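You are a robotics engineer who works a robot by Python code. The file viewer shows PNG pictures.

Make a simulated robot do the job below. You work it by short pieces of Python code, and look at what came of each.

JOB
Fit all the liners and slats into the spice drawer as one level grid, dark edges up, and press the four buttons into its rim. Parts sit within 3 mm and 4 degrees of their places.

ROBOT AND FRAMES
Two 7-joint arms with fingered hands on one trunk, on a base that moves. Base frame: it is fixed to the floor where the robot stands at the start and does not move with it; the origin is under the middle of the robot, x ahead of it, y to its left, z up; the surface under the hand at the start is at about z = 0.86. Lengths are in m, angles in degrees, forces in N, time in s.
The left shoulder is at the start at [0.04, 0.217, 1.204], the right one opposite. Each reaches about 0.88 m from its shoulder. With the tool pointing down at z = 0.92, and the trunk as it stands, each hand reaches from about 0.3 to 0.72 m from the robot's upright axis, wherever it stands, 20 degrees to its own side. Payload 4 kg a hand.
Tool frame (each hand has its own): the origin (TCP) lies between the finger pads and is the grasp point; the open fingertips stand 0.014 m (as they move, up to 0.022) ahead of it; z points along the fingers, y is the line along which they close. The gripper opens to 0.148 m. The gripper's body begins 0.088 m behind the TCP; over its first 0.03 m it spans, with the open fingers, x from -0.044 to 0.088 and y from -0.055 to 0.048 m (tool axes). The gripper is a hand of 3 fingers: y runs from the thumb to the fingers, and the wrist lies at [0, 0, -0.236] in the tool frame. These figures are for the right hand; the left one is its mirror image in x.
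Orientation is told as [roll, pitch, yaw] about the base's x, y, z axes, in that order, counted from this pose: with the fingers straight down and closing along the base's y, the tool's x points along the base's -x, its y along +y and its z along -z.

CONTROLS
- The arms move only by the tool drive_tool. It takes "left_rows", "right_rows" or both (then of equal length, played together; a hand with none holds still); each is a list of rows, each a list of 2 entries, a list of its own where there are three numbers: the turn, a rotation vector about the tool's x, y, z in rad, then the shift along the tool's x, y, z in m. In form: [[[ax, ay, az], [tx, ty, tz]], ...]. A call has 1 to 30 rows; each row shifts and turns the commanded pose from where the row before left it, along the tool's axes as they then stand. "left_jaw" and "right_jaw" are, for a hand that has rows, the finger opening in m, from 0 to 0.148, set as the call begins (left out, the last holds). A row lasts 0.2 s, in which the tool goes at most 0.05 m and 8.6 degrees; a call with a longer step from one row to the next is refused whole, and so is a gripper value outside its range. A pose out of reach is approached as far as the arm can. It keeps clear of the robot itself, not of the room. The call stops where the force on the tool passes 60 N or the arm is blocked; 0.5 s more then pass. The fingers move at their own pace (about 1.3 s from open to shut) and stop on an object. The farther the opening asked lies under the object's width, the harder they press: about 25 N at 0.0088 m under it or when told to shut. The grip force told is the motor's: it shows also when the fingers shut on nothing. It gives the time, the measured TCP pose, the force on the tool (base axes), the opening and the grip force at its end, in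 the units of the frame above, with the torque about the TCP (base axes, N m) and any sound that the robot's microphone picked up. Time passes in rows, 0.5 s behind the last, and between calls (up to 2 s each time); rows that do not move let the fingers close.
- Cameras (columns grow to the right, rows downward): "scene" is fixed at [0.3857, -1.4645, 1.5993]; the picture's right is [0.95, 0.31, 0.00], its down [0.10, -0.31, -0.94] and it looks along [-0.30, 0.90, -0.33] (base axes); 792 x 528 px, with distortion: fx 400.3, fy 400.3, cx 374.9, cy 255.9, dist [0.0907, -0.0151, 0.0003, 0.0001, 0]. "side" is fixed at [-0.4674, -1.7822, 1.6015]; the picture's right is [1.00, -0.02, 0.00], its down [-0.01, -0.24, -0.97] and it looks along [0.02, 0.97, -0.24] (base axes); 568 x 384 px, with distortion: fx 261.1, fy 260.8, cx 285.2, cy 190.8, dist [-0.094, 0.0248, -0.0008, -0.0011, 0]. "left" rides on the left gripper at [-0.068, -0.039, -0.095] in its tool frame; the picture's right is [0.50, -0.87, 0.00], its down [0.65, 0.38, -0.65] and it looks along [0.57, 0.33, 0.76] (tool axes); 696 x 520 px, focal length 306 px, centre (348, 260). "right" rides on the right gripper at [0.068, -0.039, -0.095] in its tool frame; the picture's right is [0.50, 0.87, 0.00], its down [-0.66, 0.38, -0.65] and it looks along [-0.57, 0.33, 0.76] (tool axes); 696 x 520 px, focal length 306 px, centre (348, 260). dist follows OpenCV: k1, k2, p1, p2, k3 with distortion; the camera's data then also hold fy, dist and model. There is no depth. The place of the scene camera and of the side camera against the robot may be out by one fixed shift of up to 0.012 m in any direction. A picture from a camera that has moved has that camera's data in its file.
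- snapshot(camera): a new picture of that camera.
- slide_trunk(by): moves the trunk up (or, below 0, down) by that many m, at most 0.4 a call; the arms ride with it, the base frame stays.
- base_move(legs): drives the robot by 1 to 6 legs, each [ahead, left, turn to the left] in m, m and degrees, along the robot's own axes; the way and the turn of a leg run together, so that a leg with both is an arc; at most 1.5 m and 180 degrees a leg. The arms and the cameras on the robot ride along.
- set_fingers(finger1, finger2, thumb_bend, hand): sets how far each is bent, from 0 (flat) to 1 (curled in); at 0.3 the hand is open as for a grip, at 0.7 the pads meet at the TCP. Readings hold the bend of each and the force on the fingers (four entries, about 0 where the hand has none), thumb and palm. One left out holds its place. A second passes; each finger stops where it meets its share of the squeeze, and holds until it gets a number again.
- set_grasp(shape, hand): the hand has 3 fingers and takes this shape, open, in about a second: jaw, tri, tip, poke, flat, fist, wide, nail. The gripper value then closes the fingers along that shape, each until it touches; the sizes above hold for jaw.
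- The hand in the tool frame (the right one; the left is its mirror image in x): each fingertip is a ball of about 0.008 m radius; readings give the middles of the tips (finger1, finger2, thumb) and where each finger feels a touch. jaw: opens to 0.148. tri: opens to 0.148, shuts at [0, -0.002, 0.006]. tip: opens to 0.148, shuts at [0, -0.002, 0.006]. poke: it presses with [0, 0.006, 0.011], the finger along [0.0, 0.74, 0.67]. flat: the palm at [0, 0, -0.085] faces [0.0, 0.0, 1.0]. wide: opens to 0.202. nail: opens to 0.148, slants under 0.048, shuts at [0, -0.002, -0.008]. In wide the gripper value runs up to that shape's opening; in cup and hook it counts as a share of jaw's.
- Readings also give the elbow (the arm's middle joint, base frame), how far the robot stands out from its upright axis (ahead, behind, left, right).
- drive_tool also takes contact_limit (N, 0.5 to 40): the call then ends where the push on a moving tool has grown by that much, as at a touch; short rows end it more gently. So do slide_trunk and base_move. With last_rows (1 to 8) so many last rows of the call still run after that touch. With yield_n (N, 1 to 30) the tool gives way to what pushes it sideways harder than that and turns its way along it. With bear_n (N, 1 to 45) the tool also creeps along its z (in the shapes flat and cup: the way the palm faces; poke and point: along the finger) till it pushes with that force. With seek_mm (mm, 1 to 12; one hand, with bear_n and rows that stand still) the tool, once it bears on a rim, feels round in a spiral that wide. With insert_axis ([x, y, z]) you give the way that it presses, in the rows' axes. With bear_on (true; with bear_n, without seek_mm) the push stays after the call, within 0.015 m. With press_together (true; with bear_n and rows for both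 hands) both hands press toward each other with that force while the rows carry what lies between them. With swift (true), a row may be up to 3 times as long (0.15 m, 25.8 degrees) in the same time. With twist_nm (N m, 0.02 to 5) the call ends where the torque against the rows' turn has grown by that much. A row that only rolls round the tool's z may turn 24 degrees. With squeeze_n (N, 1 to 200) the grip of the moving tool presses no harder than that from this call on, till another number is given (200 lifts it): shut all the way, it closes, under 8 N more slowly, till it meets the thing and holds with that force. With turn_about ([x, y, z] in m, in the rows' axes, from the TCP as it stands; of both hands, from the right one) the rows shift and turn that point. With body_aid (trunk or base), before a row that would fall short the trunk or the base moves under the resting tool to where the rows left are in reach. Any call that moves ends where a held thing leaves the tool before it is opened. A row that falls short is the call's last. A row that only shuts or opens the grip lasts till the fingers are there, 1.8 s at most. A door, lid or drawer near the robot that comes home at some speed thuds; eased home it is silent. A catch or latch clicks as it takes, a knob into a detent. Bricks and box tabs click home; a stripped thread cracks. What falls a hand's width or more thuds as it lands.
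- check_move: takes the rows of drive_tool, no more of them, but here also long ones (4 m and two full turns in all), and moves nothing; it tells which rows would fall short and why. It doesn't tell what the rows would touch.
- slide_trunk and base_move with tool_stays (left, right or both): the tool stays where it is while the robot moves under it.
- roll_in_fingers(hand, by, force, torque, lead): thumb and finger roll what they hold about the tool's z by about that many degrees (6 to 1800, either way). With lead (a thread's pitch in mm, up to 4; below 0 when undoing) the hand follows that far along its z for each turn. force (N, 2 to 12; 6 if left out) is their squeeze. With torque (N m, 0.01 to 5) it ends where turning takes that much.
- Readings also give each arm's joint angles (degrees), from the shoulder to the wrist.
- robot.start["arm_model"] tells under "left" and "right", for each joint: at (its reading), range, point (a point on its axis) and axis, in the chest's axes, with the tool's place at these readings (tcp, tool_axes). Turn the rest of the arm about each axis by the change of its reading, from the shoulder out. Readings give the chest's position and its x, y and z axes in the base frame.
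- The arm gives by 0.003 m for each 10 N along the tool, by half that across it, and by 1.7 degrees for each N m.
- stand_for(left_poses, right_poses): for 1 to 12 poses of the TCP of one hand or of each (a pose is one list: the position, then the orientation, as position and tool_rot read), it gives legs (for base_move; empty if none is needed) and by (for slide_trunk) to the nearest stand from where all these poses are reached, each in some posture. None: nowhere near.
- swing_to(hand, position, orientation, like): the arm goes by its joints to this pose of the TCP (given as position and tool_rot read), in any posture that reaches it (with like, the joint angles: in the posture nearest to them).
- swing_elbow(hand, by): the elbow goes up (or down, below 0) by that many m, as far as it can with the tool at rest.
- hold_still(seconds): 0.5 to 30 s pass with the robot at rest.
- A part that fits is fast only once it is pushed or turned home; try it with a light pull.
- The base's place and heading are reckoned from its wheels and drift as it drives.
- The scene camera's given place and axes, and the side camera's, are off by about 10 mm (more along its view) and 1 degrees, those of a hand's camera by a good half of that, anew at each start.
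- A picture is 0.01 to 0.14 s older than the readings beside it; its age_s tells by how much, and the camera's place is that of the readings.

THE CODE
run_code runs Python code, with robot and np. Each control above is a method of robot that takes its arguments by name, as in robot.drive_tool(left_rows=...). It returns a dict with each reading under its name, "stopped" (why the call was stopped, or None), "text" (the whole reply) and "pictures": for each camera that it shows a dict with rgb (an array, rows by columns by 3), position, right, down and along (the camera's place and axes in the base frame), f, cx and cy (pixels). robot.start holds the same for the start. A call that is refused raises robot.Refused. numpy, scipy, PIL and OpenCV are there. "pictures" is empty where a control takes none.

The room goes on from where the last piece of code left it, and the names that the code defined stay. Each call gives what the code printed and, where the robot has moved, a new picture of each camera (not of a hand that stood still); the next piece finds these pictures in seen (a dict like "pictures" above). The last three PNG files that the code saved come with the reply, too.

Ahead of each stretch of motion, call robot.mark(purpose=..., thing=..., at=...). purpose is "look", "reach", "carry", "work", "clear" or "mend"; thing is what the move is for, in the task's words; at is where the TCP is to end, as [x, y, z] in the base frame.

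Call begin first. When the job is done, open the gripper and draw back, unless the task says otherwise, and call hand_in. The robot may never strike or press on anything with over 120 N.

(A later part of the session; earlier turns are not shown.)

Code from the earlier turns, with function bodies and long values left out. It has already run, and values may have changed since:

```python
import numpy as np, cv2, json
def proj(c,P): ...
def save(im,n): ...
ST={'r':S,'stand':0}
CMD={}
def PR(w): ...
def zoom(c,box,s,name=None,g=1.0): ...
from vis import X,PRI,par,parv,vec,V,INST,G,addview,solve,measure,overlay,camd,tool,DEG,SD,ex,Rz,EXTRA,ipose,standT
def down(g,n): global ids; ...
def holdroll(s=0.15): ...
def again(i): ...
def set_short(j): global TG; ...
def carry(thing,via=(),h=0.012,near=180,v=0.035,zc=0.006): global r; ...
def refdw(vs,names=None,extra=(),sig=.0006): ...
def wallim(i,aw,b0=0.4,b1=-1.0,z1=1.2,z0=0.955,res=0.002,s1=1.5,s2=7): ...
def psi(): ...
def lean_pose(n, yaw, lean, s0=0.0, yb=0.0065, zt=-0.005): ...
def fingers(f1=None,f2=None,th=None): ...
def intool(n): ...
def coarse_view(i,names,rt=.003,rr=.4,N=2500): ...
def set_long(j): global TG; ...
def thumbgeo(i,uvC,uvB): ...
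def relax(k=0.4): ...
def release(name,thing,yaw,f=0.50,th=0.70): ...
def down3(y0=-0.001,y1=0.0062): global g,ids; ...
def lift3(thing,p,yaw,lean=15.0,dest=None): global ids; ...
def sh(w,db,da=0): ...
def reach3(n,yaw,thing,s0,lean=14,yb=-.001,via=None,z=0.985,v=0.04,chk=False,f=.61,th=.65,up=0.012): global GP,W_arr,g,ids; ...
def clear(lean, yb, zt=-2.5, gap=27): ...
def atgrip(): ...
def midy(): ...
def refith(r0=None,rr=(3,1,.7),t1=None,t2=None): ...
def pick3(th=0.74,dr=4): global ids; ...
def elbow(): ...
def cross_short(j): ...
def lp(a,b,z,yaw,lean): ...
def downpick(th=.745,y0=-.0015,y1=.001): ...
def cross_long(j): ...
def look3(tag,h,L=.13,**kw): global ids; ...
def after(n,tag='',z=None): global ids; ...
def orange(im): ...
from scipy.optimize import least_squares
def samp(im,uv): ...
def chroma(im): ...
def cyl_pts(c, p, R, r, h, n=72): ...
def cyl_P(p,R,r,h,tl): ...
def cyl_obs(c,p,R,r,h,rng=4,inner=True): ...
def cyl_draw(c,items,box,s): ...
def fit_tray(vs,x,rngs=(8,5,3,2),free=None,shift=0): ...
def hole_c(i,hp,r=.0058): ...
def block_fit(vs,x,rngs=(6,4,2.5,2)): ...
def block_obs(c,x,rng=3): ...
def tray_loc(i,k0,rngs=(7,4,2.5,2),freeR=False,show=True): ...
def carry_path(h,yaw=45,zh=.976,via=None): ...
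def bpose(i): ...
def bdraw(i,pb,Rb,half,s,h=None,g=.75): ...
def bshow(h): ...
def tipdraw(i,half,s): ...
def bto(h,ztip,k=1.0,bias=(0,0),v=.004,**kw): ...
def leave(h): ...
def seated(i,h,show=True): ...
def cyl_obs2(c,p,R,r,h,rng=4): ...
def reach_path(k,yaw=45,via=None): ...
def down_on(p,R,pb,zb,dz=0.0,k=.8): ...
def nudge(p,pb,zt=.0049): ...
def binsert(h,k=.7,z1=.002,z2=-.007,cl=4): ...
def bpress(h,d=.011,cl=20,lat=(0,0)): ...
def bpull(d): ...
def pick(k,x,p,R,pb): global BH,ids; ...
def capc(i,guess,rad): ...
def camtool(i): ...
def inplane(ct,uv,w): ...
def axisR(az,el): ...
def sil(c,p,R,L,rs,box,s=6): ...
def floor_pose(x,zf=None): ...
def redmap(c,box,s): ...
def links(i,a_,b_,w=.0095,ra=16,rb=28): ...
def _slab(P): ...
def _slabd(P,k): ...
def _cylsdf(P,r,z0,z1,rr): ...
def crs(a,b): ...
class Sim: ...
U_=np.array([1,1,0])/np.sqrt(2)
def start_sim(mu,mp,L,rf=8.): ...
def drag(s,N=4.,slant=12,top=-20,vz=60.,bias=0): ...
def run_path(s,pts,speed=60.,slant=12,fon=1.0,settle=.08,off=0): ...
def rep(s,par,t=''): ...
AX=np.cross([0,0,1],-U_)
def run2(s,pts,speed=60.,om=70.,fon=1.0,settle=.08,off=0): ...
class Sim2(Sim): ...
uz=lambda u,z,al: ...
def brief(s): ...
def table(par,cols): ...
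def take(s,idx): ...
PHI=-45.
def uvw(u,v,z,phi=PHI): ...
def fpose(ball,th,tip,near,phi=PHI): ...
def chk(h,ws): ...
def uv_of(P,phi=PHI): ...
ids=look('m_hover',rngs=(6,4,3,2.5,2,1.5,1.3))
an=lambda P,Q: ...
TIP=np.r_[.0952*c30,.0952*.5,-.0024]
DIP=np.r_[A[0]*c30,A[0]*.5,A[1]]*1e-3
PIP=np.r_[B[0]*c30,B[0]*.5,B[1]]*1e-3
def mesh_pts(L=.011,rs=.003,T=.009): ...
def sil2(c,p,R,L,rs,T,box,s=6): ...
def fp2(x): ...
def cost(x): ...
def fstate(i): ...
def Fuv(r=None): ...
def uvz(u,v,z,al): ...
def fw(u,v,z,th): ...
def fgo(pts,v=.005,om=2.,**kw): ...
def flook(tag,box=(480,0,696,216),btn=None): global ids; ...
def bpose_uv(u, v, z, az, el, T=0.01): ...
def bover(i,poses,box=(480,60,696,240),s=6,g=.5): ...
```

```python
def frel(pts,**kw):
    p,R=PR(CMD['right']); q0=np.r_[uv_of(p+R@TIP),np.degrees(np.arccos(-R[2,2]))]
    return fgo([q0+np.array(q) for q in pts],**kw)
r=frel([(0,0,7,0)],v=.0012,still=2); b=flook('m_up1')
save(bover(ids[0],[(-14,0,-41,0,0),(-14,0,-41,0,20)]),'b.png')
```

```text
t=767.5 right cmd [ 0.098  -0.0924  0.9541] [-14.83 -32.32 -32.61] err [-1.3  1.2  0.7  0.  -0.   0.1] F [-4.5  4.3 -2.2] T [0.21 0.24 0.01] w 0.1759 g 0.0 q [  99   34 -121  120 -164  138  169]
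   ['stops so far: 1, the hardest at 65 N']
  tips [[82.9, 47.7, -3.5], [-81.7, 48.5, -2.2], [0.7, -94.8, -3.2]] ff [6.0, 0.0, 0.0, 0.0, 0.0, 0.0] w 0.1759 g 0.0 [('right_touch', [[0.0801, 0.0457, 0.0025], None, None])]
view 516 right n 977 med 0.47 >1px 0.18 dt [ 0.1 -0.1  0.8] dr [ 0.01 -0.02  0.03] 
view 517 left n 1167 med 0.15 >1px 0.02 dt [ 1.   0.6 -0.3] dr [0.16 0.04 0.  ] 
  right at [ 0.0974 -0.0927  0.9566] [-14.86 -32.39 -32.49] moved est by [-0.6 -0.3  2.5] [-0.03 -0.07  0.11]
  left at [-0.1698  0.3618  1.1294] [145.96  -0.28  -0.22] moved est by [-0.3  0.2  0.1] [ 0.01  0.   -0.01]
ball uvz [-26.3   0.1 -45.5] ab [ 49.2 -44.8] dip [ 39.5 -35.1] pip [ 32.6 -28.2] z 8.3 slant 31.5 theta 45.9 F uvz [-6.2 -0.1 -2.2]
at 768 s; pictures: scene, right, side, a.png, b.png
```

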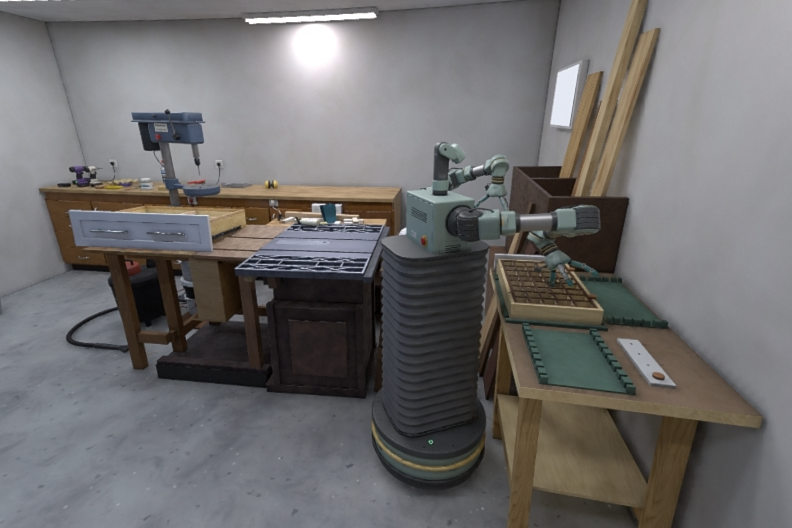

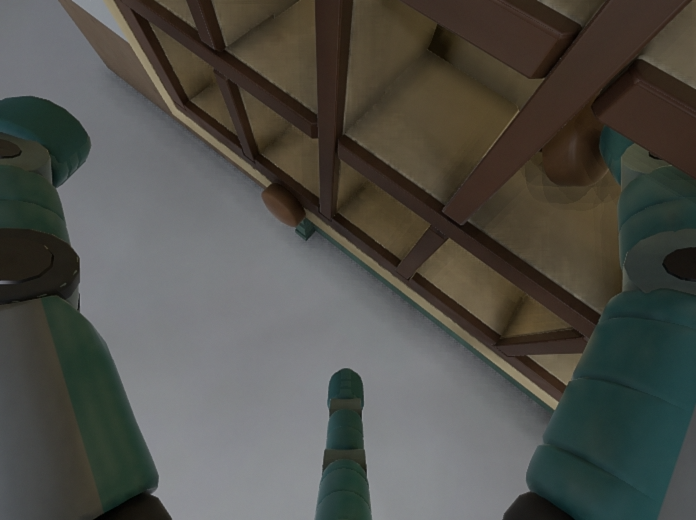

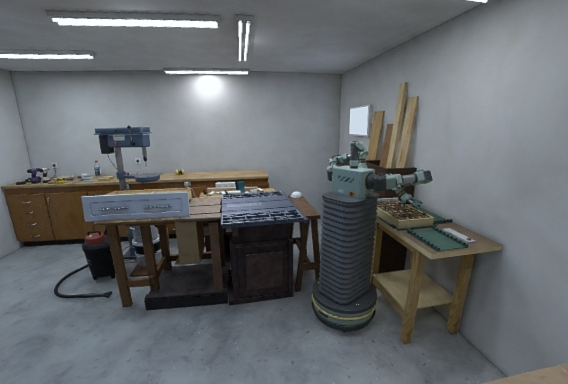

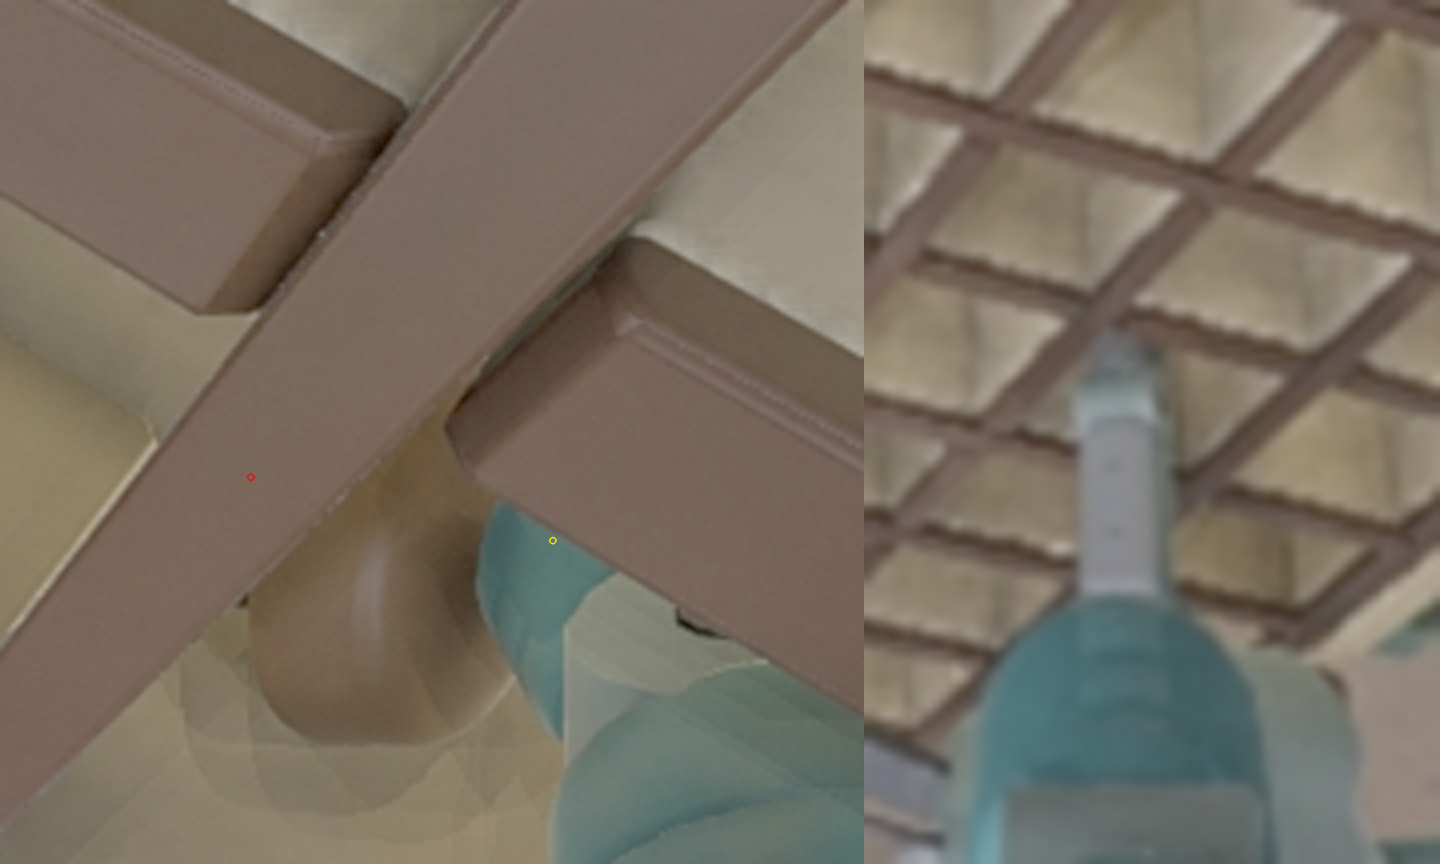

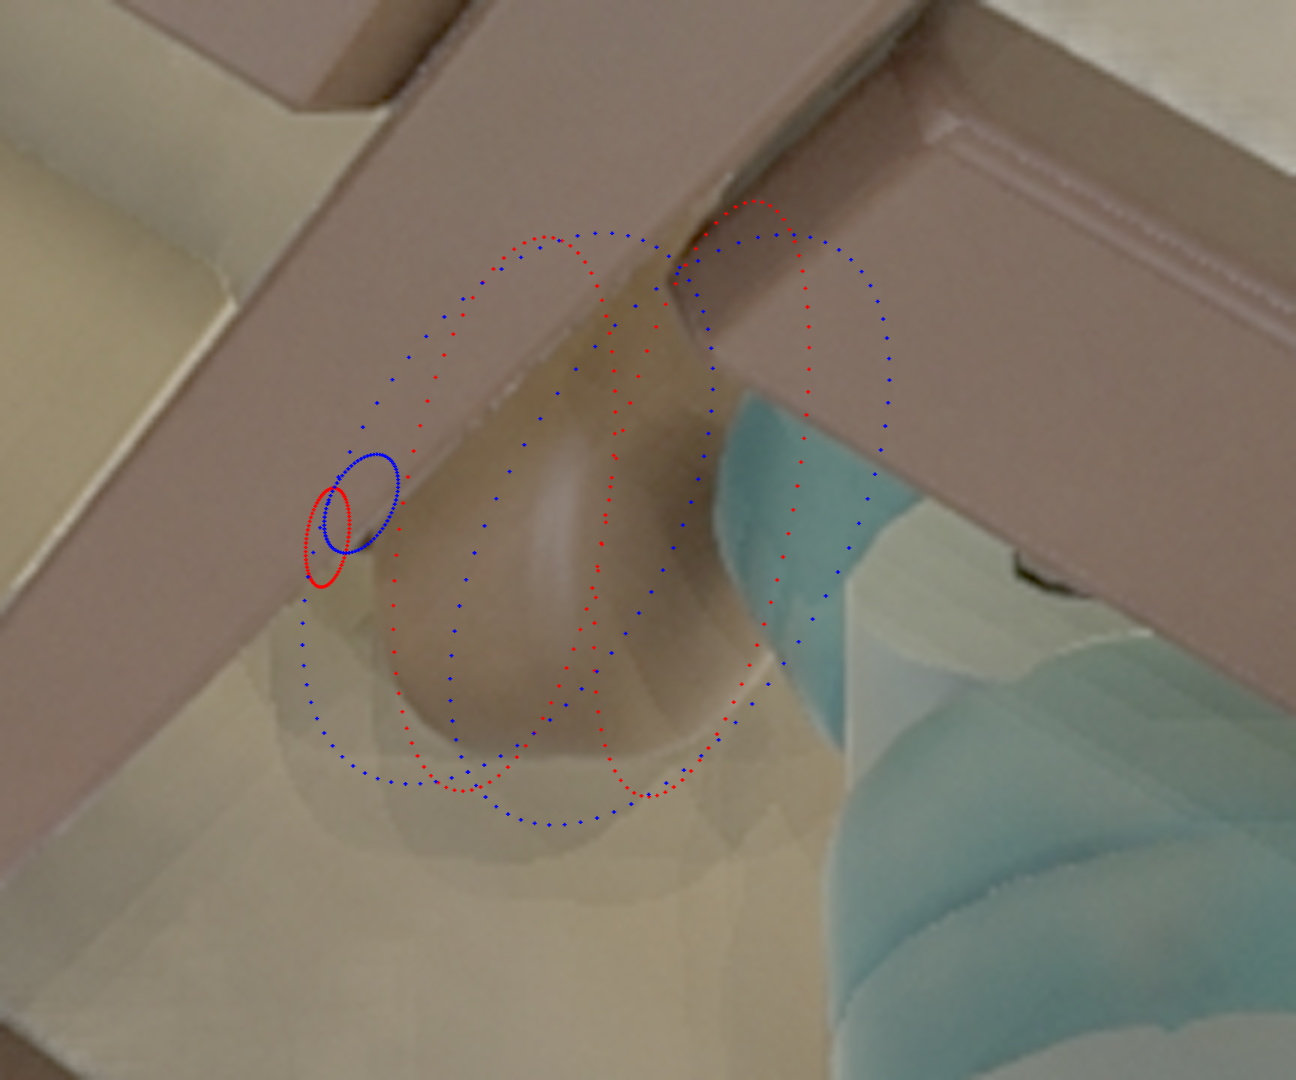

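```python
def hull_d(i,q,pts,stem=None):
    c=camd(i); p,R=bpose_uv(*q); D,S_=mesh_pts(.010,.0028,.010); out=[]
    for P,Q in ((D,pts),(S_,stem)):
        if Q is None: continue
        h=cv2.convexHull(proj(c,p+P@R.T).astype(np.float32)); out+=[cv2.pointPolygonTest(h,(float(a),float(b)),True) for a,b in Q]
    return np.array(out)
un=lambda P,box=(480,60),s=6: (np.array(P,float)+.5)/s-.5+box
def bfit(i,pts,stem,q0,sig):
    q0=np.array(q0,float); s_=least_squares(lambda q: np.r_[hull_d(i,q,pts,stem)/.5,(q-q0)/sig],q0+.01,diff_step=None,x_scale=[1,1,1,5,5],jac=lambda q: np.array([(np.r_[hull_d(i,q+d,pts,stem)/.5,(q+d-q0)/sig]-np.r_[hull_d(i,q-d,pts,stem)/.5,(q-d-q0)/sig])/(2*d.sum()) for d in np.diag([.2,.2,.2,1,1])]).T)
    print(i,'u,v,z,az,el',s_.x.round(1),'res',s_.fun[:-5].round(1)*.5,'sd',np.sqrt(np.diag(np.linalg.inv(s_.jac.T@s_.jac))).round(1)); return s_.x
P14=un([(405,590),(408,680),(420,740),(450,790),(490,815),(560,820),(640,817),(690,803),(735,760),(770,700),(797,645)]); S14=un([(362,622),(398,620)])
P16=un([(375,565),(378,630),(395,690),(430,730),(480,752),(560,758),(640,753),(690,732),(740,695),(772,658)]); S16=un([(362,548),(373,548)])
q14=bfit(514,P14,S14,(-15,0,-46,0,0),np.array([2,1.5,.5,8,20]))
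q16=bfit(516,P16,S16,(q14[0],q14[1],-43,q14[3],10),np.array([1.5,.7,5,4,20]))
```

```text
514 u,v,z,az,el [-14.9  -0.5 -46.7   3.2  -5.2] res [ 0.65 -0.05 -0.35  0.45  0.6  -0.75 -0.9   1.05  1.6   0.6  -1.4  -0.3  -0.7 ] sd [0.2 0.4 0.5 0.5 0.6]
516 u,v,z,az,el [-13.3  -0.5 -43.8   3.    5.1] res [ 0.35 -0.15 -0.4   0.5  -0.3  -0.85  0.4   1.05  0.05 -0.5   0.05 -0.05] sd [0.3 0.6 0.8 0.6 0.9]
at 768 s; pictures: none, as the robot has not moved
```

```python
r=frel([(0,0,9,0)],v=.0015,still=0); b=flook('m_up2')
save(bover(ids[0],[(-13.3,-.5,-35,3,5),(-14.5,-.5,-39,3,25)]),'b.png')
```

```text
t=769.7 right cmd [ 0.0974 -0.0927  0.9656] [-14.86 -32.39 -32.49] err [-0.8  1.3 -1.   0.1  0.2  0.1] F [-5.1  3.2  0.3] T [0.27 0.33 0.04] w 0.1751 g 0.0 q [ 100   34 -120  121 -163  138  168]
   ['stops so far: 1, the hardest at 65 N']
  tips [[81.3, 46.5, -0.5], [-81.7, 48.5, -2.2], [0.7, -94.8, -3.2]] ff [5.0, 0.1, 0.1, 0.1, 0.1, 0.0] w 0.1751 g 0.0 [('right_touch', [[0.0796, 0.0472, 0.0044], None, None])]
view 518 right n 1028 med 0.56 >1px 0.13 dt [-0.7  0.3  1.7] dr [0.1  0.07 0.11] 
view 519 left n 1165 med 0.16 >1px 0.02 dt [ 1.2  0.6 -0.2] dr [ 0.16  0.06 -0.03] 
  right at [ 0.097  -0.0922  0.9672] [-14.61 -32.11 -32.43] moved est by [-0.4  0.5  1.5] [0.25 0.28 0.06]
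  left at [-0.1696  0.3616  1.1295] [145.93  -0.28  -0.2 ] moved est by [ 0.2 -0.1  0. ] [-0.03  0.    0.02]
ball uvz [-27.2  -0.1 -34.7] ab [ 48.4 -44.3] dip [ 38.8 -34.7] pip [ 32.  -27.9] z 19.2 slant 31.2 theta 45.6 F uvz [-5.8 -1.3  0.3]
at 770 s; pictures: scene, right, side, a.png, b.png
```

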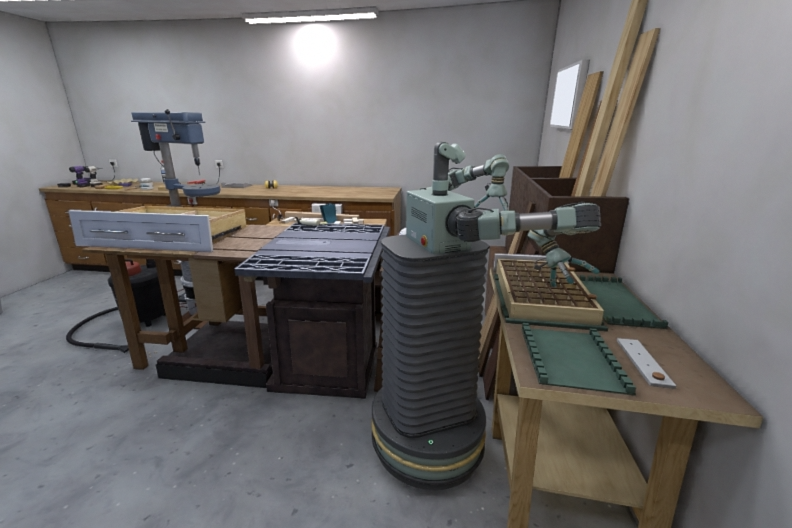

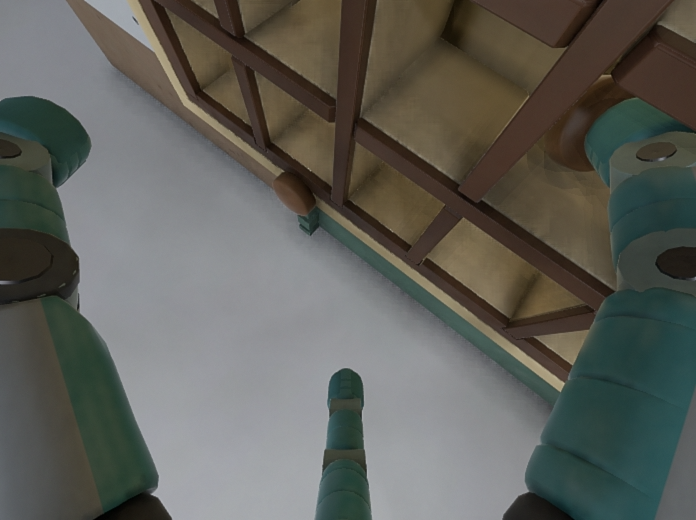

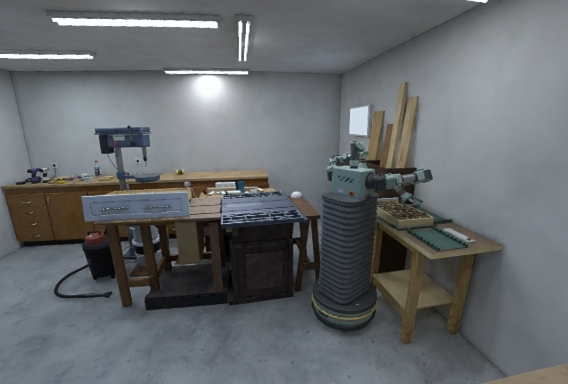

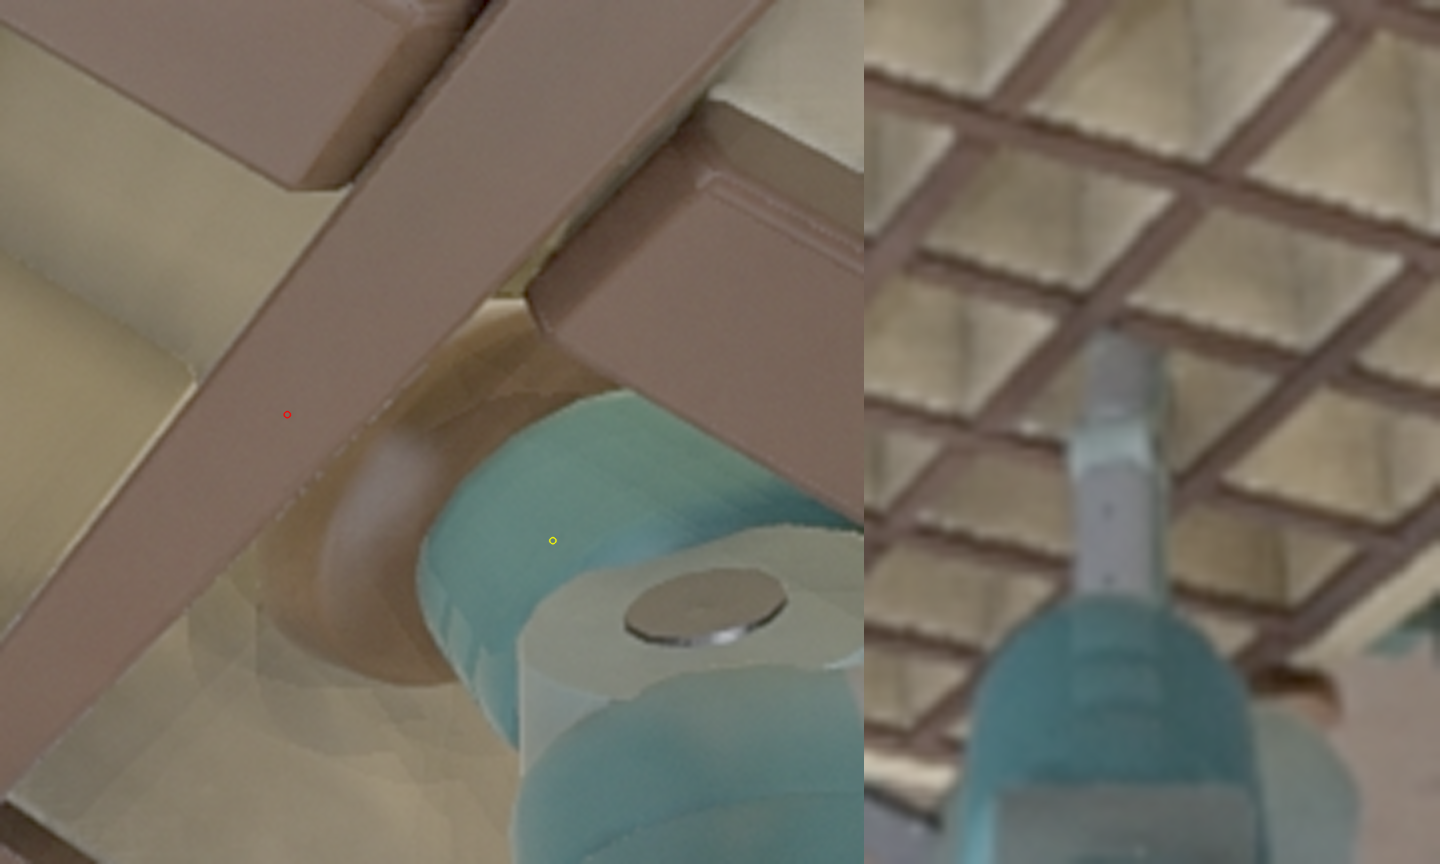

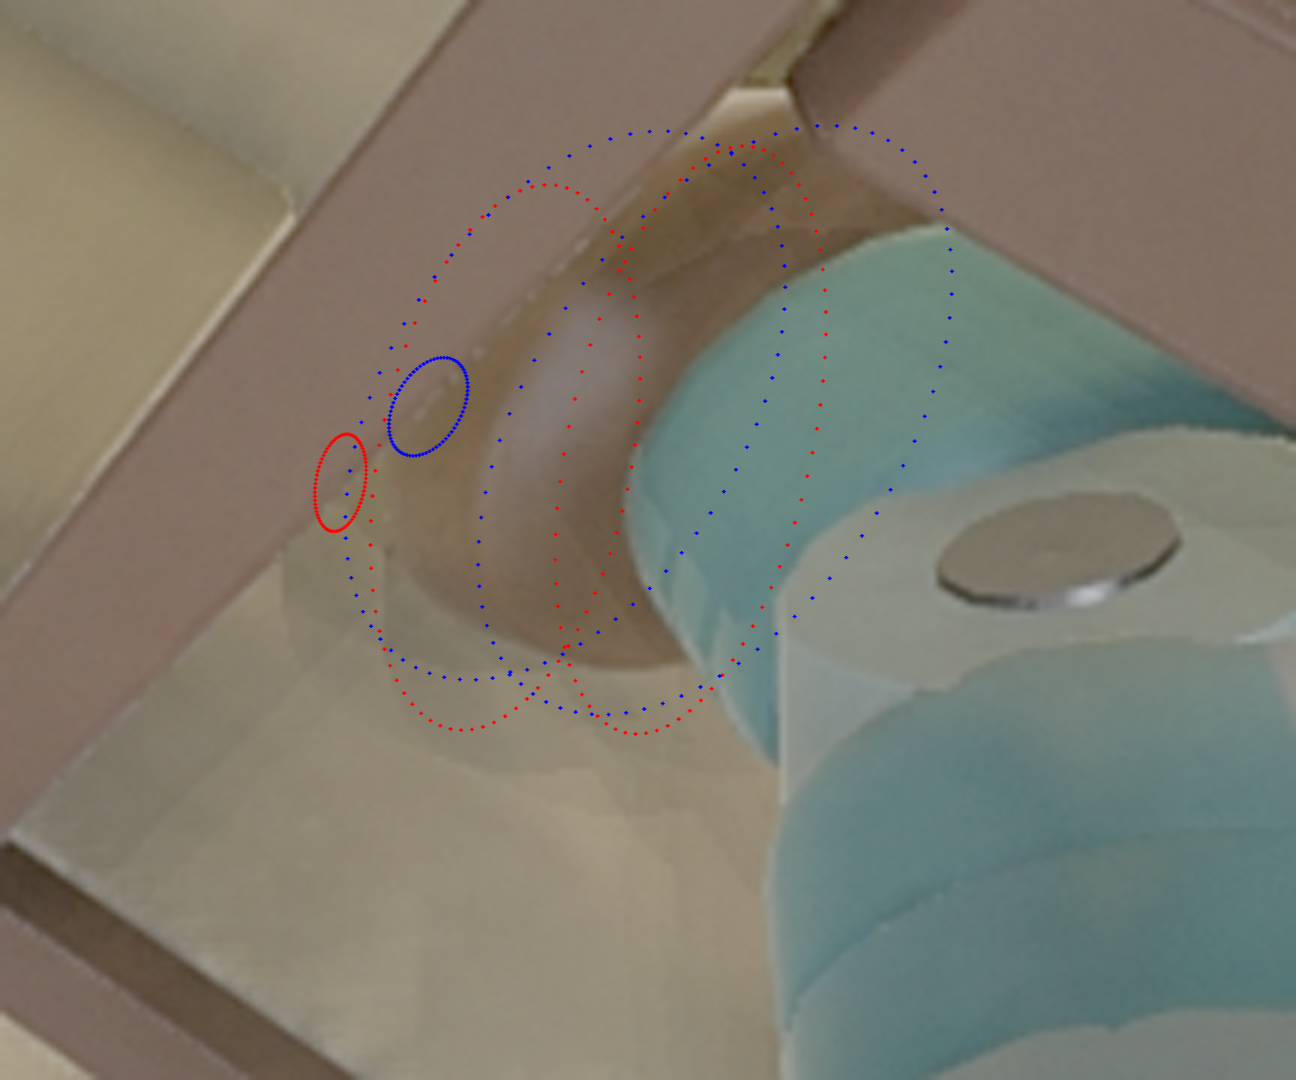

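```python
P18=un([(390,540),(420,595),(470,630),(540,658),(620,667),(690,663),(735,88),(780,88)])
q18=bfit(518,P18,None,(-14.5,-.5,-43,3,28),np.array([1.5,.7,5,4,20]))
import itertools
OUT={}
for T_ in (8.5,10.):
    Sim2.T=T_
    par=list(itertools.product((.3,.4,.5,.6),(.5,.62,.8,1.0),(10,12))); mu,mp,L=map(np.array,zip(*par)); u0=-(14+T_+5.7)
    s=Sim2(mu,mp,L,-U_*(16.5+3.3)+[0,0,-46.],axisR(226*DEG,0),np.r_[U_[:2]*(u0-2.6),-54.3],rf=5.7,kf=(1.2,1.2,1.5)); s.fc=s.f.copy(); s.al=21
    run2(s,[uz(u0-1,-54.8,21),uz(u0+5,-54.8,31.5)],speed=30,om=50); cols=[brief(s)]
    fz=[(-s.F[:,2]/np.hypot(s.F[:,0],s.F[:,1])).round(2)]
    run2(s,[uz(u0+5.5,-45.5,31.5)],speed=50); cols.append(brief(s)); fz.append((-s.F[:,2]/np.hypot(s.F[:,0],s.F[:,1])).round(2))
    run2(s,[uz(u0+6,-35,31.5)],speed=50); cols.append(brief(s)); fz.append((-s.F[:,2]/(1e-3+np.hypot(s.F[:,0],s.F[:,1]))).round(2))
    print('T',T_); table(par,[[a+' r%.2f'%b for a,b in zip(c,f)] for c,f in zip(cols,fz)])
```

```text
518 u,v,z,az,el [-14.9  -0.2 -43.2   2.9  26.5] res [-0.15  0.4   0.3  -1.1   0.55  0.05 -0.1   0.15] sd [0.3 0.3 0.5 2.1 2.2]
T 8.5
(0.3, 0.5, 10) u-15 v0 z-43 el-30 F2 r0.40 | u-15 v0 z-34 el-27 F2 r0.47 | u-15 v0 z-24 el-27 F3 r0.46
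(0.3, 0.5, 12) u-15 v0 z-42 el-31 F1 r0.36 | u-15 v0 z-34 el-29 F2 r0.49 | u-15 v0 z-23 el-29 F2 r0.47
(0.3, 0.62, 10) u-15 v0 z-42 el-30 F2 r0.39 | u-15 v0 z-34 el-28 F2 r0.47 | u-15 v0 z-24 el-27 F3 r0.46
(0.3, 0.62, 12) u-15 v0 z-42 el-31 F1 r0.32 | u-15 v0 z-34 el-30 F2 r0.49 | u-15 v0 z-23 el-29 F2 r0.47
(0.3, 0.8, 10) u-15 v0 z-42 el-31 F1 r0.39 | u-15 v0 z-34 el-29 F2 r0.48 | u-15 v1 z-24 el-28 F3 r0.46
(0.3, 0.8, 12) u-15 v0 z-42 el-31 F1 r0.33 | u-15 v0 z-34 el-30 F2 r0.48 | u-15 v1 z-23 el-29 F2 r0.47
(0.3, 1.0, 10) u-15 v0 z-42 el-31 F1 r0.40 | u-15 v0 z-34 el-29 F2 r0.48 | u-15 v1 z-23 el-29 F3 r0.46
(0.3, 1.0, 12) u-15 v0 z-42 el-31 F1 r0.31 | u-15 v0 z-34 el-30 F2 r0.49 | u-15 v1 z-23 el-29 F2 r0.47
(0.4, 0.5, 10) u-15 v0 z-43 el-26 F2 r0.60 | u-15 v0 z-35 el-25 F3 r0.61 | u-15 v0 z-25 el-23 F3 r0.60
(0.4, 0.5, 12) u-15 v0 z-46 el-1 F6 r0.45 | u-14 v-0 z-42 el16 F7 r0.19 | u-15 v-0 z-42 el25 F5 r0.02
(0.4, 0.62, 10) u-15 v0 z-43 el-27 F2 r0.59 | u-15 v0 z-35 el-25 F3 r0.61 | u-15 v0 z-25 el-24 F3 r0.60
(0.4, 0.62, 12) u-15 v0 z-46 el-1 F6 r0.46 | u-14 v-0 z-42 el16 F8 r0.28 | u-15 v-0 z-42 el26 F5 r0.09
(0.4, 0.8, 10) u-15 v0 z-42 el-28 F2 r0.57 | u-15 v0 z-35 el-26 F2 r0.62 | u-15 v1 z-24 el-25 F3 r0.61
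(0.4, 0.8, 12) u-15 v0 z-46 el-1 F6 r0.46 | u-14 v-0 z-42 el17 F8 r0.38 | u-15 v-0 z-42 el28 F6 r0.18
(0.4, 1.0, 10) u-15 v0 z-42 el-29 F2 r0.55 | u-15 v0 z-34 el-26 F2 r0.62 | u-15 v1 z-24 el-25 F3 r0.61
(0.4, 1.0, 12) u-15 v0 z-46 el-1 F6 r0.47 | u-14 v-0 z-42 el17 F8 r0.38 | u-15 v0 z-41 el30 F6 r0.25
(0.5, 0.5, 10) u-14 v0 z-44 el-20 F3 r0.73 | u-14 v0 z-36 el-18 F3 r0.75 | u-14 v0 z-26 el-17 F4 r0.75
(0.5, 0.5, 12) u-15 v0 z-46 el-1 F6 r0.45 | u-14 v-0 z-43 el16 F7 r0.19 | u-15 v-0 z-42 el25 F5 r0.02
(0.5, 0.62, 10) u-14 v0 z-43 el-21 F2 r0.73 | u-14 v0 z-36 el-19 F3 r0.75 | u-14 v0 z-26 el-19 F4 r0.75
(0.5, 0.62, 12) u-15 v0 z-46 el-1 F6 r0.45 | u-14 v-0 z-42 el16 F8 r0.28 | u-15 v-0 z-42 el27 F5 r0.09
(0.5, 0.8, 10) u-15 v0 z-43 el-23 F2 r0.75 | u-14 v0 z-35 el-21 F3 r0.76 | u-14 v0 z-25 el-21 F4 r0.75
(0.5, 0.8, 12) u-15 v0 z-46 el-1 F6 r0.46 | u-14 v-0 z-42 el17 F8 r0.39 | u-15 v-0 z-42 el29 F6 r0.17
(0.5, 1.0, 10) u-15 v0 z-43 el-24 F2 r0.76 | u-15 v0 z-35 el-22 F3 r0.77 | u-14 v1 z-25 el-22 F3 r0.75
(0.5, 1.0, 12) u-15 v0 z-46 el-1 F6 r0.46 | u-14 v-0 z-42 el17 F8 r0.39 | u-15 v-0 z-41 el31 F6 r0.24
(0.6, 0.5, 10) u-14 v0 z-44 el-14 F3 r0.84 | u-14 v0 z-44 el4 F6 r0.42 | u-15 v0 z-44 el31 F4 r-0.08
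(0.6, 0.5, 12) u-15 v0 z-46 el-1 F6 r0.44 | u-14 v-0 z-43 el16 F7 r0.19 | u-15 v-0 z-42 el25 F5 r0.01
(0.6, 0.62, 10) u-14 v0 z-44 el-15 F3 r0.85 | u-14 v0 z-42 el-2 F6 r0.67 | u-15 v0 z-42 el25 F5 r0.10
(0.6, 0.62, 12) u-15 v0 z-46 el-1 F6 r0.45 | u-14 v-0 z-42 el16 F8 r0.28 | u-15 v-0 z-42 el27 F5 r0.08
(0.6, 0.8, 10) u-14 v0 z-44 el-16 F3 r0.85 | u-14 v0 z-37 el-13 F4 r0.89 | u-14 v0 z-27 el-12 F5 r0.88
(0.6, 0.8, 12) u-15 v0 z-46 el-1 F6 r0.45 | u-14 v-0 z-42 el17 F8 r0.40 | u-15 v-0 z-42 el29 F6 r0.17
(0.6, 1.0, 10) u-14 v0 z-44 el-17 F3 r0.86 | u-14 v0 z-37 el-14 F4 r0.89 | u-14 v0 z-27 el-14 F5 r0.89
(0.6, 1.0, 12) u-15 v0 z-46 el-1 F6 r0.46 | u-14 v-0 z-42 el17 F8 r0.40 | u-15 v-0 z-42 el31 F6 r0.24
T 10.0
(0.3, 0.5, 10) u-15 v0 z-42 el-31 F1 r0.42 | u-15 v0 z-34 el-28 F2 r0.48 | u-15 v0 z-23 el-28 F3 r0.46
(0.3, 0.5, 12) u-16 v0 z-41 el-32 F1 r0.45 | u-15 v0 z-32 el-31 F1 r0.50 | u-15 v0 z-22 el-30 F2 r0.48
(0.3, 0.62, 10) u-15 v0 z-41 el-31 F1 r0.41 | u-15 v0 z-33 el-29 F2 r0.48 | u-15 v1 z-23 el-29 F2 r0.46
(0.3, 0.62, 12) u-16 v0 z-41 el-32 F1 r0.29 | u-15 v0 z-32 el-31 F2 r0.50 | u-15 v1 z-22 el-30 F2 r0.47
(0.3, 0.8, 10) u-15 v0 z-41 el-31 F1 r0.42 | u-15 v1 z-33 el-30 F2 r0.49 | u-15 v2 z-22 el-31 F2 r0.47
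(0.3, 0.8, 12) u-16 v0 z-41 el-32 F1 r0.38 | u-15 v0 z-32 el-31 F2 r0.50 | u-15 v1 z-22 el-31 F2 r0.48
(0.3, 1.0, 10) u-15 v0 z-41 el-31 F1 r0.42 | u-15 v1 z-33 el-30 F2 r0.49 | u-15 v2 z-22 el-31 F2 r0.47
(0.3, 1.0, 12) u-15 v0 z-41 el-31 F1 r0.65 | u-15 v0 z-32 el-31 F2 r0.50 | u-15 v1 z-22 el-31 F2 r0.48
(0.4, 0.5, 10) u-15 v0 z-42 el-25 F2 r0.63 | u-15 v0 z-34 el-24 F2 r0.63 | u-15 v0 z-24 el-24 F3 r0.60
(0.4, 0.5, 12) u-15 v0 z-46 el-1 F6 r0.43 | u-14 v-0 z-43 el16 F7 r0.19 | u-15 v-0 z-42 el25 F5 r0.02
(0.4, 0.62, 10) u-15 v0 z-42 el-27 F2 r0.65 | u-15 v0 z-34 el-26 F2 r0.61 | u-15 v1 z-24 el-25 F3 r0.59
(0.4, 0.62, 12) u-15 v0 z-46 el-1 F6 r0.43 | u-14 v-0 z-42 el16 F8 r0.27 | u-15 v-0 z-42 el27 F5 r0.08
(0.4, 0.8, 10) u-15 v0 z-42 el-28 F1 r0.63 | u-15 v0 z-34 el-26 F2 r0.62 | u-15 v1 z-23 el-25 F3 r0.59
(0.4, 0.8, 12) u-15 v0 z-46 el-1 F6 r0.43 | u-14 v-0 z-42 el17 F8 r0.34 | u-15 v-0 z-42 el29 F6 r0.16
(0.4, 1.0, 10) u-15 v0 z-41 el-29 F1 r0.62 | u-15 v1 z-33 el-27 F2 r0.62 | u-15 v2 z-23 el-26 F2 r0.59
(0.4, 1.0, 12) u-15 v0 z-46 el-1 F6 r0.43 | u-14 v-0 z-42 el17 F8 r0.34 | u-15 v-0 z-41 el32 F7 r0.22
(0.5, 0.5, 10) u-14 v0 z-44 el-15 F3 r0.74 | u-14 v0 z-40 el-6 F5 r0.63 | u-14 v0 z-40 el20 F5 r0.11
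(0.5, 0.5, 12) u-15 v0 z-46 el-0 F6 r0.43 | u-14 v-0 z-43 el16 F7 r0.19 | u-15 v-0 z-42 el25 F5 r0.02
(0.5, 0.62, 10) u-14 v0 z-43 el-17 F3 r0.75 | u-14 v0 z-36 el-15 F4 r0.76 | u-14 v0 z-26 el-15 F4 r0.74
(0.5, 0.62, 12) u-15 v0 z-46 el-0 F6 r0.43 | u-14 v-0 z-42 el16 F8 r0.27 | u-15 v-0 z-42 el27 F5 r0.08
(0.5, 0.8, 10) u-14 v0 z-43 el-19 F3 r0.76 | u-14 v0 z-35 el-18 F3 r0.76 | u-14 v1 z-25 el-18 F4 r0.75
(0.5, 0.8, 12) u-15 v0 z-46 el-0 F6 r0.43 | u-14 v-0 z-42 el17 F8 r0.35 | u-15 v-0 z-42 el30 F6 r0.15
(0.5, 1.0, 10) u-14 v0 z-43 el-19 F2 r0.76 | u-14 v0 z-35 el-18 F3 r0.75 | u-14 v1 z-25 el-18 F4 r0.74
(0.5, 1.0, 12) u-15 v0 z-46 el-0 F6 r0.43 | u-14 v-0 z-42 el17 F8 r0.35 | u-15 v-0 z-41 el32 F7 r0.22
(0.6, 0.5, 10) u-14 v-0 z-45 el-4 F4 r0.58 | u-14 v-0 z-45 el8 F6 r0.34 | u-16 v-0 z-45 el33 F4 r-0.13
(0.6, 0.5, 12) u-15 v0 z-46 el-0 F6 r0.43 | u-14 v-0 z-43 el16 F7 r0.19 | u-15 v-0 z-42 el25 F5 r0.01
(0.6, 0.62, 10) u-14 v-0 z-45 el-7 F4 r0.73 | u-14 v-0 z-45 el8 F6 r0.44 | u-16 v-0 z-44 el34 F4 r-0.05
(0.6, 0.62, 12) u-15 v0 z-46 el-0 F6 r0.43 | u-14 v-0 z-42 el16 F8 r0.27 | u-15 v-0 z-42 el27 F5 r0.08
(0.6, 0.8, 10) u-14 v0 z-45 el-9 F4 r0.85 | u-14 v0 z-37 el-9 F5 r0.86 | u-14 v0 z-27 el-9 F5 r0.87
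(0.6, 0.8, 12) u-15 v0 z-46 el-0 F6 r0.43 | u-14 v-0 z-42 el17 F8 r0.35 | u-15 v-0 z-42 el30 F6 r0.15
(0.6, 1.0, 10) u-14 v0 z-44 el-10 F4 r0.85 | u-14 v0 z-37 el-9 F5 r0.86 | u-14 v0 z-27 el-9 F5 r0.86
(0.6, 1.0, 12) u-15 v0 z-46 el-0 F6 r0.43 | u-14 v-0 z-42 el17 F8 r0.35 | u-15 v-0 z-41 el33 F7 r0.21
at 770 s; pictures: none, as the robot has not moved
```

```python
import inspect
b=flook('now')
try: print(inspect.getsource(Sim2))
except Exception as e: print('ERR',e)
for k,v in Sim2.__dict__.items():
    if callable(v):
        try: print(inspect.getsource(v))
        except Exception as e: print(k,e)
print(ST['r']['text'])
```

```text
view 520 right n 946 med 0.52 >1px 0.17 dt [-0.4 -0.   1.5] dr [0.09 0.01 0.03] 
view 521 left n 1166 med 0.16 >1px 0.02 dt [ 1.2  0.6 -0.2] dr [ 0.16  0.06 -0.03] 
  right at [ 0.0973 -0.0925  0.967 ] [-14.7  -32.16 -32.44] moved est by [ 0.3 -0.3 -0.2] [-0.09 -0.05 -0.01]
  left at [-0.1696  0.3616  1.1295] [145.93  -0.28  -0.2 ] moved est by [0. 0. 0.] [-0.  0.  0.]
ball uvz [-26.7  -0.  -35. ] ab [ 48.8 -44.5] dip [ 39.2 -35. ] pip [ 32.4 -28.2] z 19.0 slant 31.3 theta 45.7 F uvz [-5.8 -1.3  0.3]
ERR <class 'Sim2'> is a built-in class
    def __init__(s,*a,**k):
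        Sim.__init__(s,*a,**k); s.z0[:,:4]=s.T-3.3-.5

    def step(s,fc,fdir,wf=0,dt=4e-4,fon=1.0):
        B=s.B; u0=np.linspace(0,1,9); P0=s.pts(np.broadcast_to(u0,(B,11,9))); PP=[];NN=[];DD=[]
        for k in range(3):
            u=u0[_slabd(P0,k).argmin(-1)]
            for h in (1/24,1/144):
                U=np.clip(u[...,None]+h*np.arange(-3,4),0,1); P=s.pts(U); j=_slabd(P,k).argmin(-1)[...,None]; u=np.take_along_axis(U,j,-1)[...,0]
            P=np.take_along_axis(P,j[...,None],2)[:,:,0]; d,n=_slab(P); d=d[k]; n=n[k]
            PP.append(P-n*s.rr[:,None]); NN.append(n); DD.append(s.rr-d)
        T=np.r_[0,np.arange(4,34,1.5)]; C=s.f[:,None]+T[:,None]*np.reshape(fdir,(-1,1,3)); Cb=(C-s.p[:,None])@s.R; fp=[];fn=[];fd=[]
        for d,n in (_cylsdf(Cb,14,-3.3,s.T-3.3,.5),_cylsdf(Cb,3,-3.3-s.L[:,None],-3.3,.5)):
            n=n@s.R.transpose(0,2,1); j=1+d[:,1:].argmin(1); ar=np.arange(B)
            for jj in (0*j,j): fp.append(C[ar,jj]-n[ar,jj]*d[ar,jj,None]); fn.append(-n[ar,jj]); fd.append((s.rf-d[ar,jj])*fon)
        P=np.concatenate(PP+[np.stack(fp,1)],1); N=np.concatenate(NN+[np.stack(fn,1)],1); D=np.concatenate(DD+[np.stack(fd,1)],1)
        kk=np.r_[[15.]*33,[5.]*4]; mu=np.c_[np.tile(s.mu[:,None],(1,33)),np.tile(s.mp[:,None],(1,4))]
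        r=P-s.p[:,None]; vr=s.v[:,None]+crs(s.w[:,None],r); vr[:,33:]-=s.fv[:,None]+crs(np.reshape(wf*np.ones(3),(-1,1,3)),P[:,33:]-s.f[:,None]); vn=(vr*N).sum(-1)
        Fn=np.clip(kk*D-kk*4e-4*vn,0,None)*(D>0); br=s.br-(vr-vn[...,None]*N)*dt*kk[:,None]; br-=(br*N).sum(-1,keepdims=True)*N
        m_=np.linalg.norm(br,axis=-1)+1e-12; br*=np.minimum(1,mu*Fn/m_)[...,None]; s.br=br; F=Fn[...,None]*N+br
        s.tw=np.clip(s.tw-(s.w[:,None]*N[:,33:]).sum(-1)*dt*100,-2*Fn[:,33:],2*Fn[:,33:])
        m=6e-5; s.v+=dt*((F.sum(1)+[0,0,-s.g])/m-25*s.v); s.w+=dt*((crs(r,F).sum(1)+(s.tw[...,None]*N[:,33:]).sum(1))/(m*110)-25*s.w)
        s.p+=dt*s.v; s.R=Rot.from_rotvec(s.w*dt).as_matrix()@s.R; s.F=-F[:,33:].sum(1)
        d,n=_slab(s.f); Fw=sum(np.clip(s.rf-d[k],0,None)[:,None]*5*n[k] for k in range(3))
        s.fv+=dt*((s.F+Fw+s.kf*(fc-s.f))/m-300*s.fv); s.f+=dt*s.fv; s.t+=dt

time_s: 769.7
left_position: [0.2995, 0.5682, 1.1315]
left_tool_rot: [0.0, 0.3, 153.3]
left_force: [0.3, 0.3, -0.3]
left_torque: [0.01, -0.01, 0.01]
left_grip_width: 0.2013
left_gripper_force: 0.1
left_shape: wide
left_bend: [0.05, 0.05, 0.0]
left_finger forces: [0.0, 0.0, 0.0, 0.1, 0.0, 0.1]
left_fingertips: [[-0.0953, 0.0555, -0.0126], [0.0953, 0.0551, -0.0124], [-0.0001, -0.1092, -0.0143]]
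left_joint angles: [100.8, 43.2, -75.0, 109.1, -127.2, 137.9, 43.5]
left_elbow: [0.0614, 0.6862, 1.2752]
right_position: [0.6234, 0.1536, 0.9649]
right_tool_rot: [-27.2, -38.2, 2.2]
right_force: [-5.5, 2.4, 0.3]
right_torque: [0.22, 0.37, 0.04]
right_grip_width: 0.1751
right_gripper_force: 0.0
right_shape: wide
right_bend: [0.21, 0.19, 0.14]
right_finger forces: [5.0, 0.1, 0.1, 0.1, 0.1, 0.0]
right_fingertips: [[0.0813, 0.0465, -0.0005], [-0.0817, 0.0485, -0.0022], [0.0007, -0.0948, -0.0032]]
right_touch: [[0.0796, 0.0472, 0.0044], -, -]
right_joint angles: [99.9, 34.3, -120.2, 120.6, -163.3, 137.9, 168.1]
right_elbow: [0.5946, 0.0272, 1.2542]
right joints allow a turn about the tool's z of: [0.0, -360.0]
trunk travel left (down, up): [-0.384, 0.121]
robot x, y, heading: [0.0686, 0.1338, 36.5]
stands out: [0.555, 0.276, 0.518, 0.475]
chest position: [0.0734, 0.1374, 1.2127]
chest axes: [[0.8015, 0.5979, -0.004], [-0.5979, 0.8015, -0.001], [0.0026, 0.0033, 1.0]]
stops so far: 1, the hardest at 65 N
at 770 s; pictures: a.png
```

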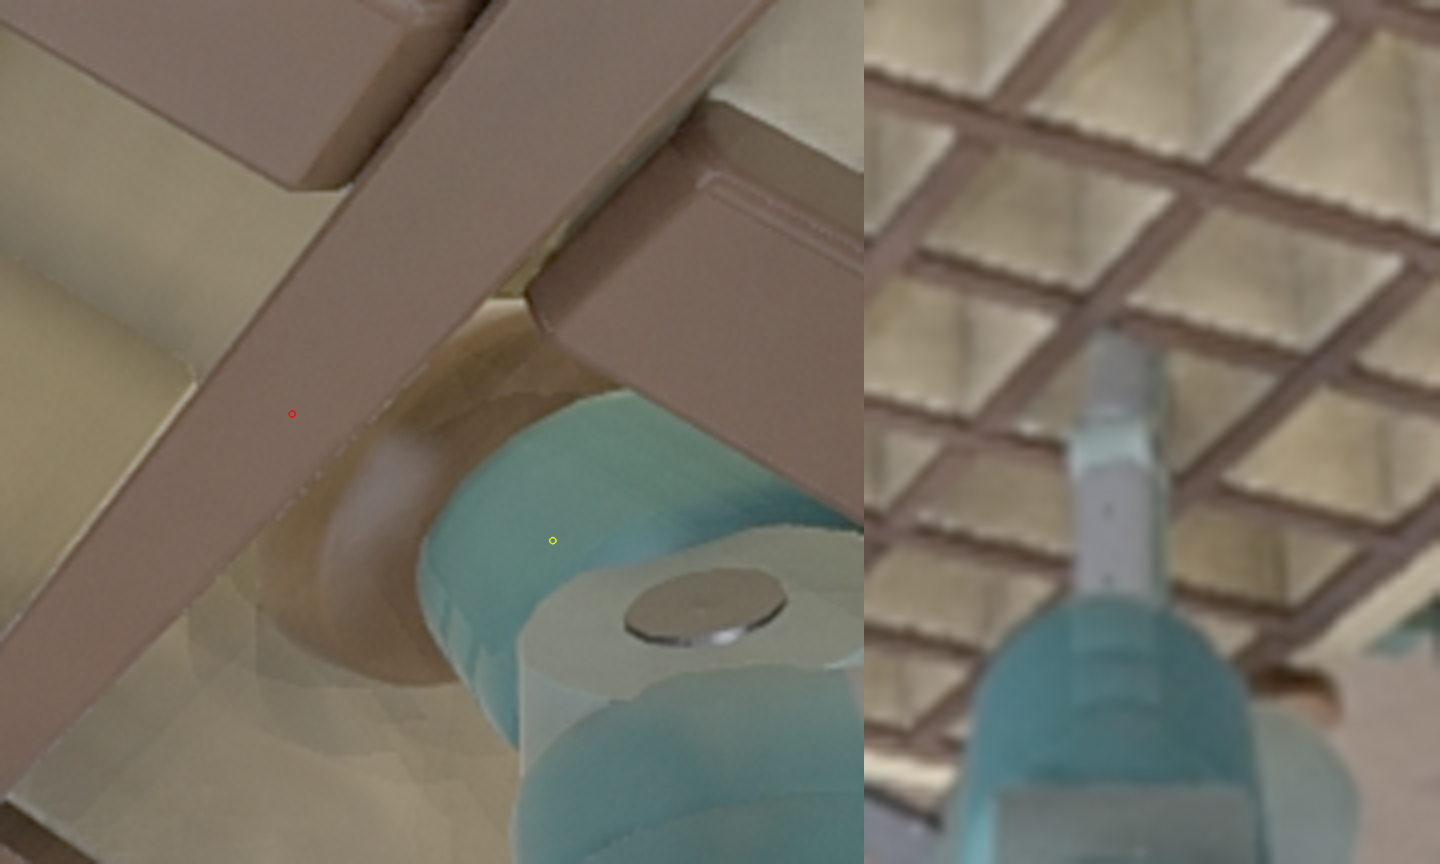

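```python
print(Sim2.T,U_,AX,TIP,DIP,PIP)
import os; print(os.cpu_count())
```

```text
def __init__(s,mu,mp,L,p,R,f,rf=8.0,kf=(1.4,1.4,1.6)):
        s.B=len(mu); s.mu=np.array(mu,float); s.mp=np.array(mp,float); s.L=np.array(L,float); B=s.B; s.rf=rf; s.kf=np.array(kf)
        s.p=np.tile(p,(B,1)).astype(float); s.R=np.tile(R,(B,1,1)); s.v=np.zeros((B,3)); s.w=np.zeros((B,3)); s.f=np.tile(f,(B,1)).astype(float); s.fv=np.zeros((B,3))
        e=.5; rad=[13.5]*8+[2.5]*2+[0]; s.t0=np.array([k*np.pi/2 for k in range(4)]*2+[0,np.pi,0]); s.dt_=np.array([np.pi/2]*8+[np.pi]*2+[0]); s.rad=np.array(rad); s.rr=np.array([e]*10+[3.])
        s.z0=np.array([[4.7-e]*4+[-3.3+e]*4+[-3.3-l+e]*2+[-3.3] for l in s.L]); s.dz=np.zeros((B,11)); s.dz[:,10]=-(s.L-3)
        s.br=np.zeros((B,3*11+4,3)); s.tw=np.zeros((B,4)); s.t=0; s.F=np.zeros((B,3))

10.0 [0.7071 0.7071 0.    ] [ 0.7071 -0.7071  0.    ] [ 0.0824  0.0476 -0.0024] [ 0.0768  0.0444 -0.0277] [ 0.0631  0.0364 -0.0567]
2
at 770 s; pictures: none, as the robot has not moved
```

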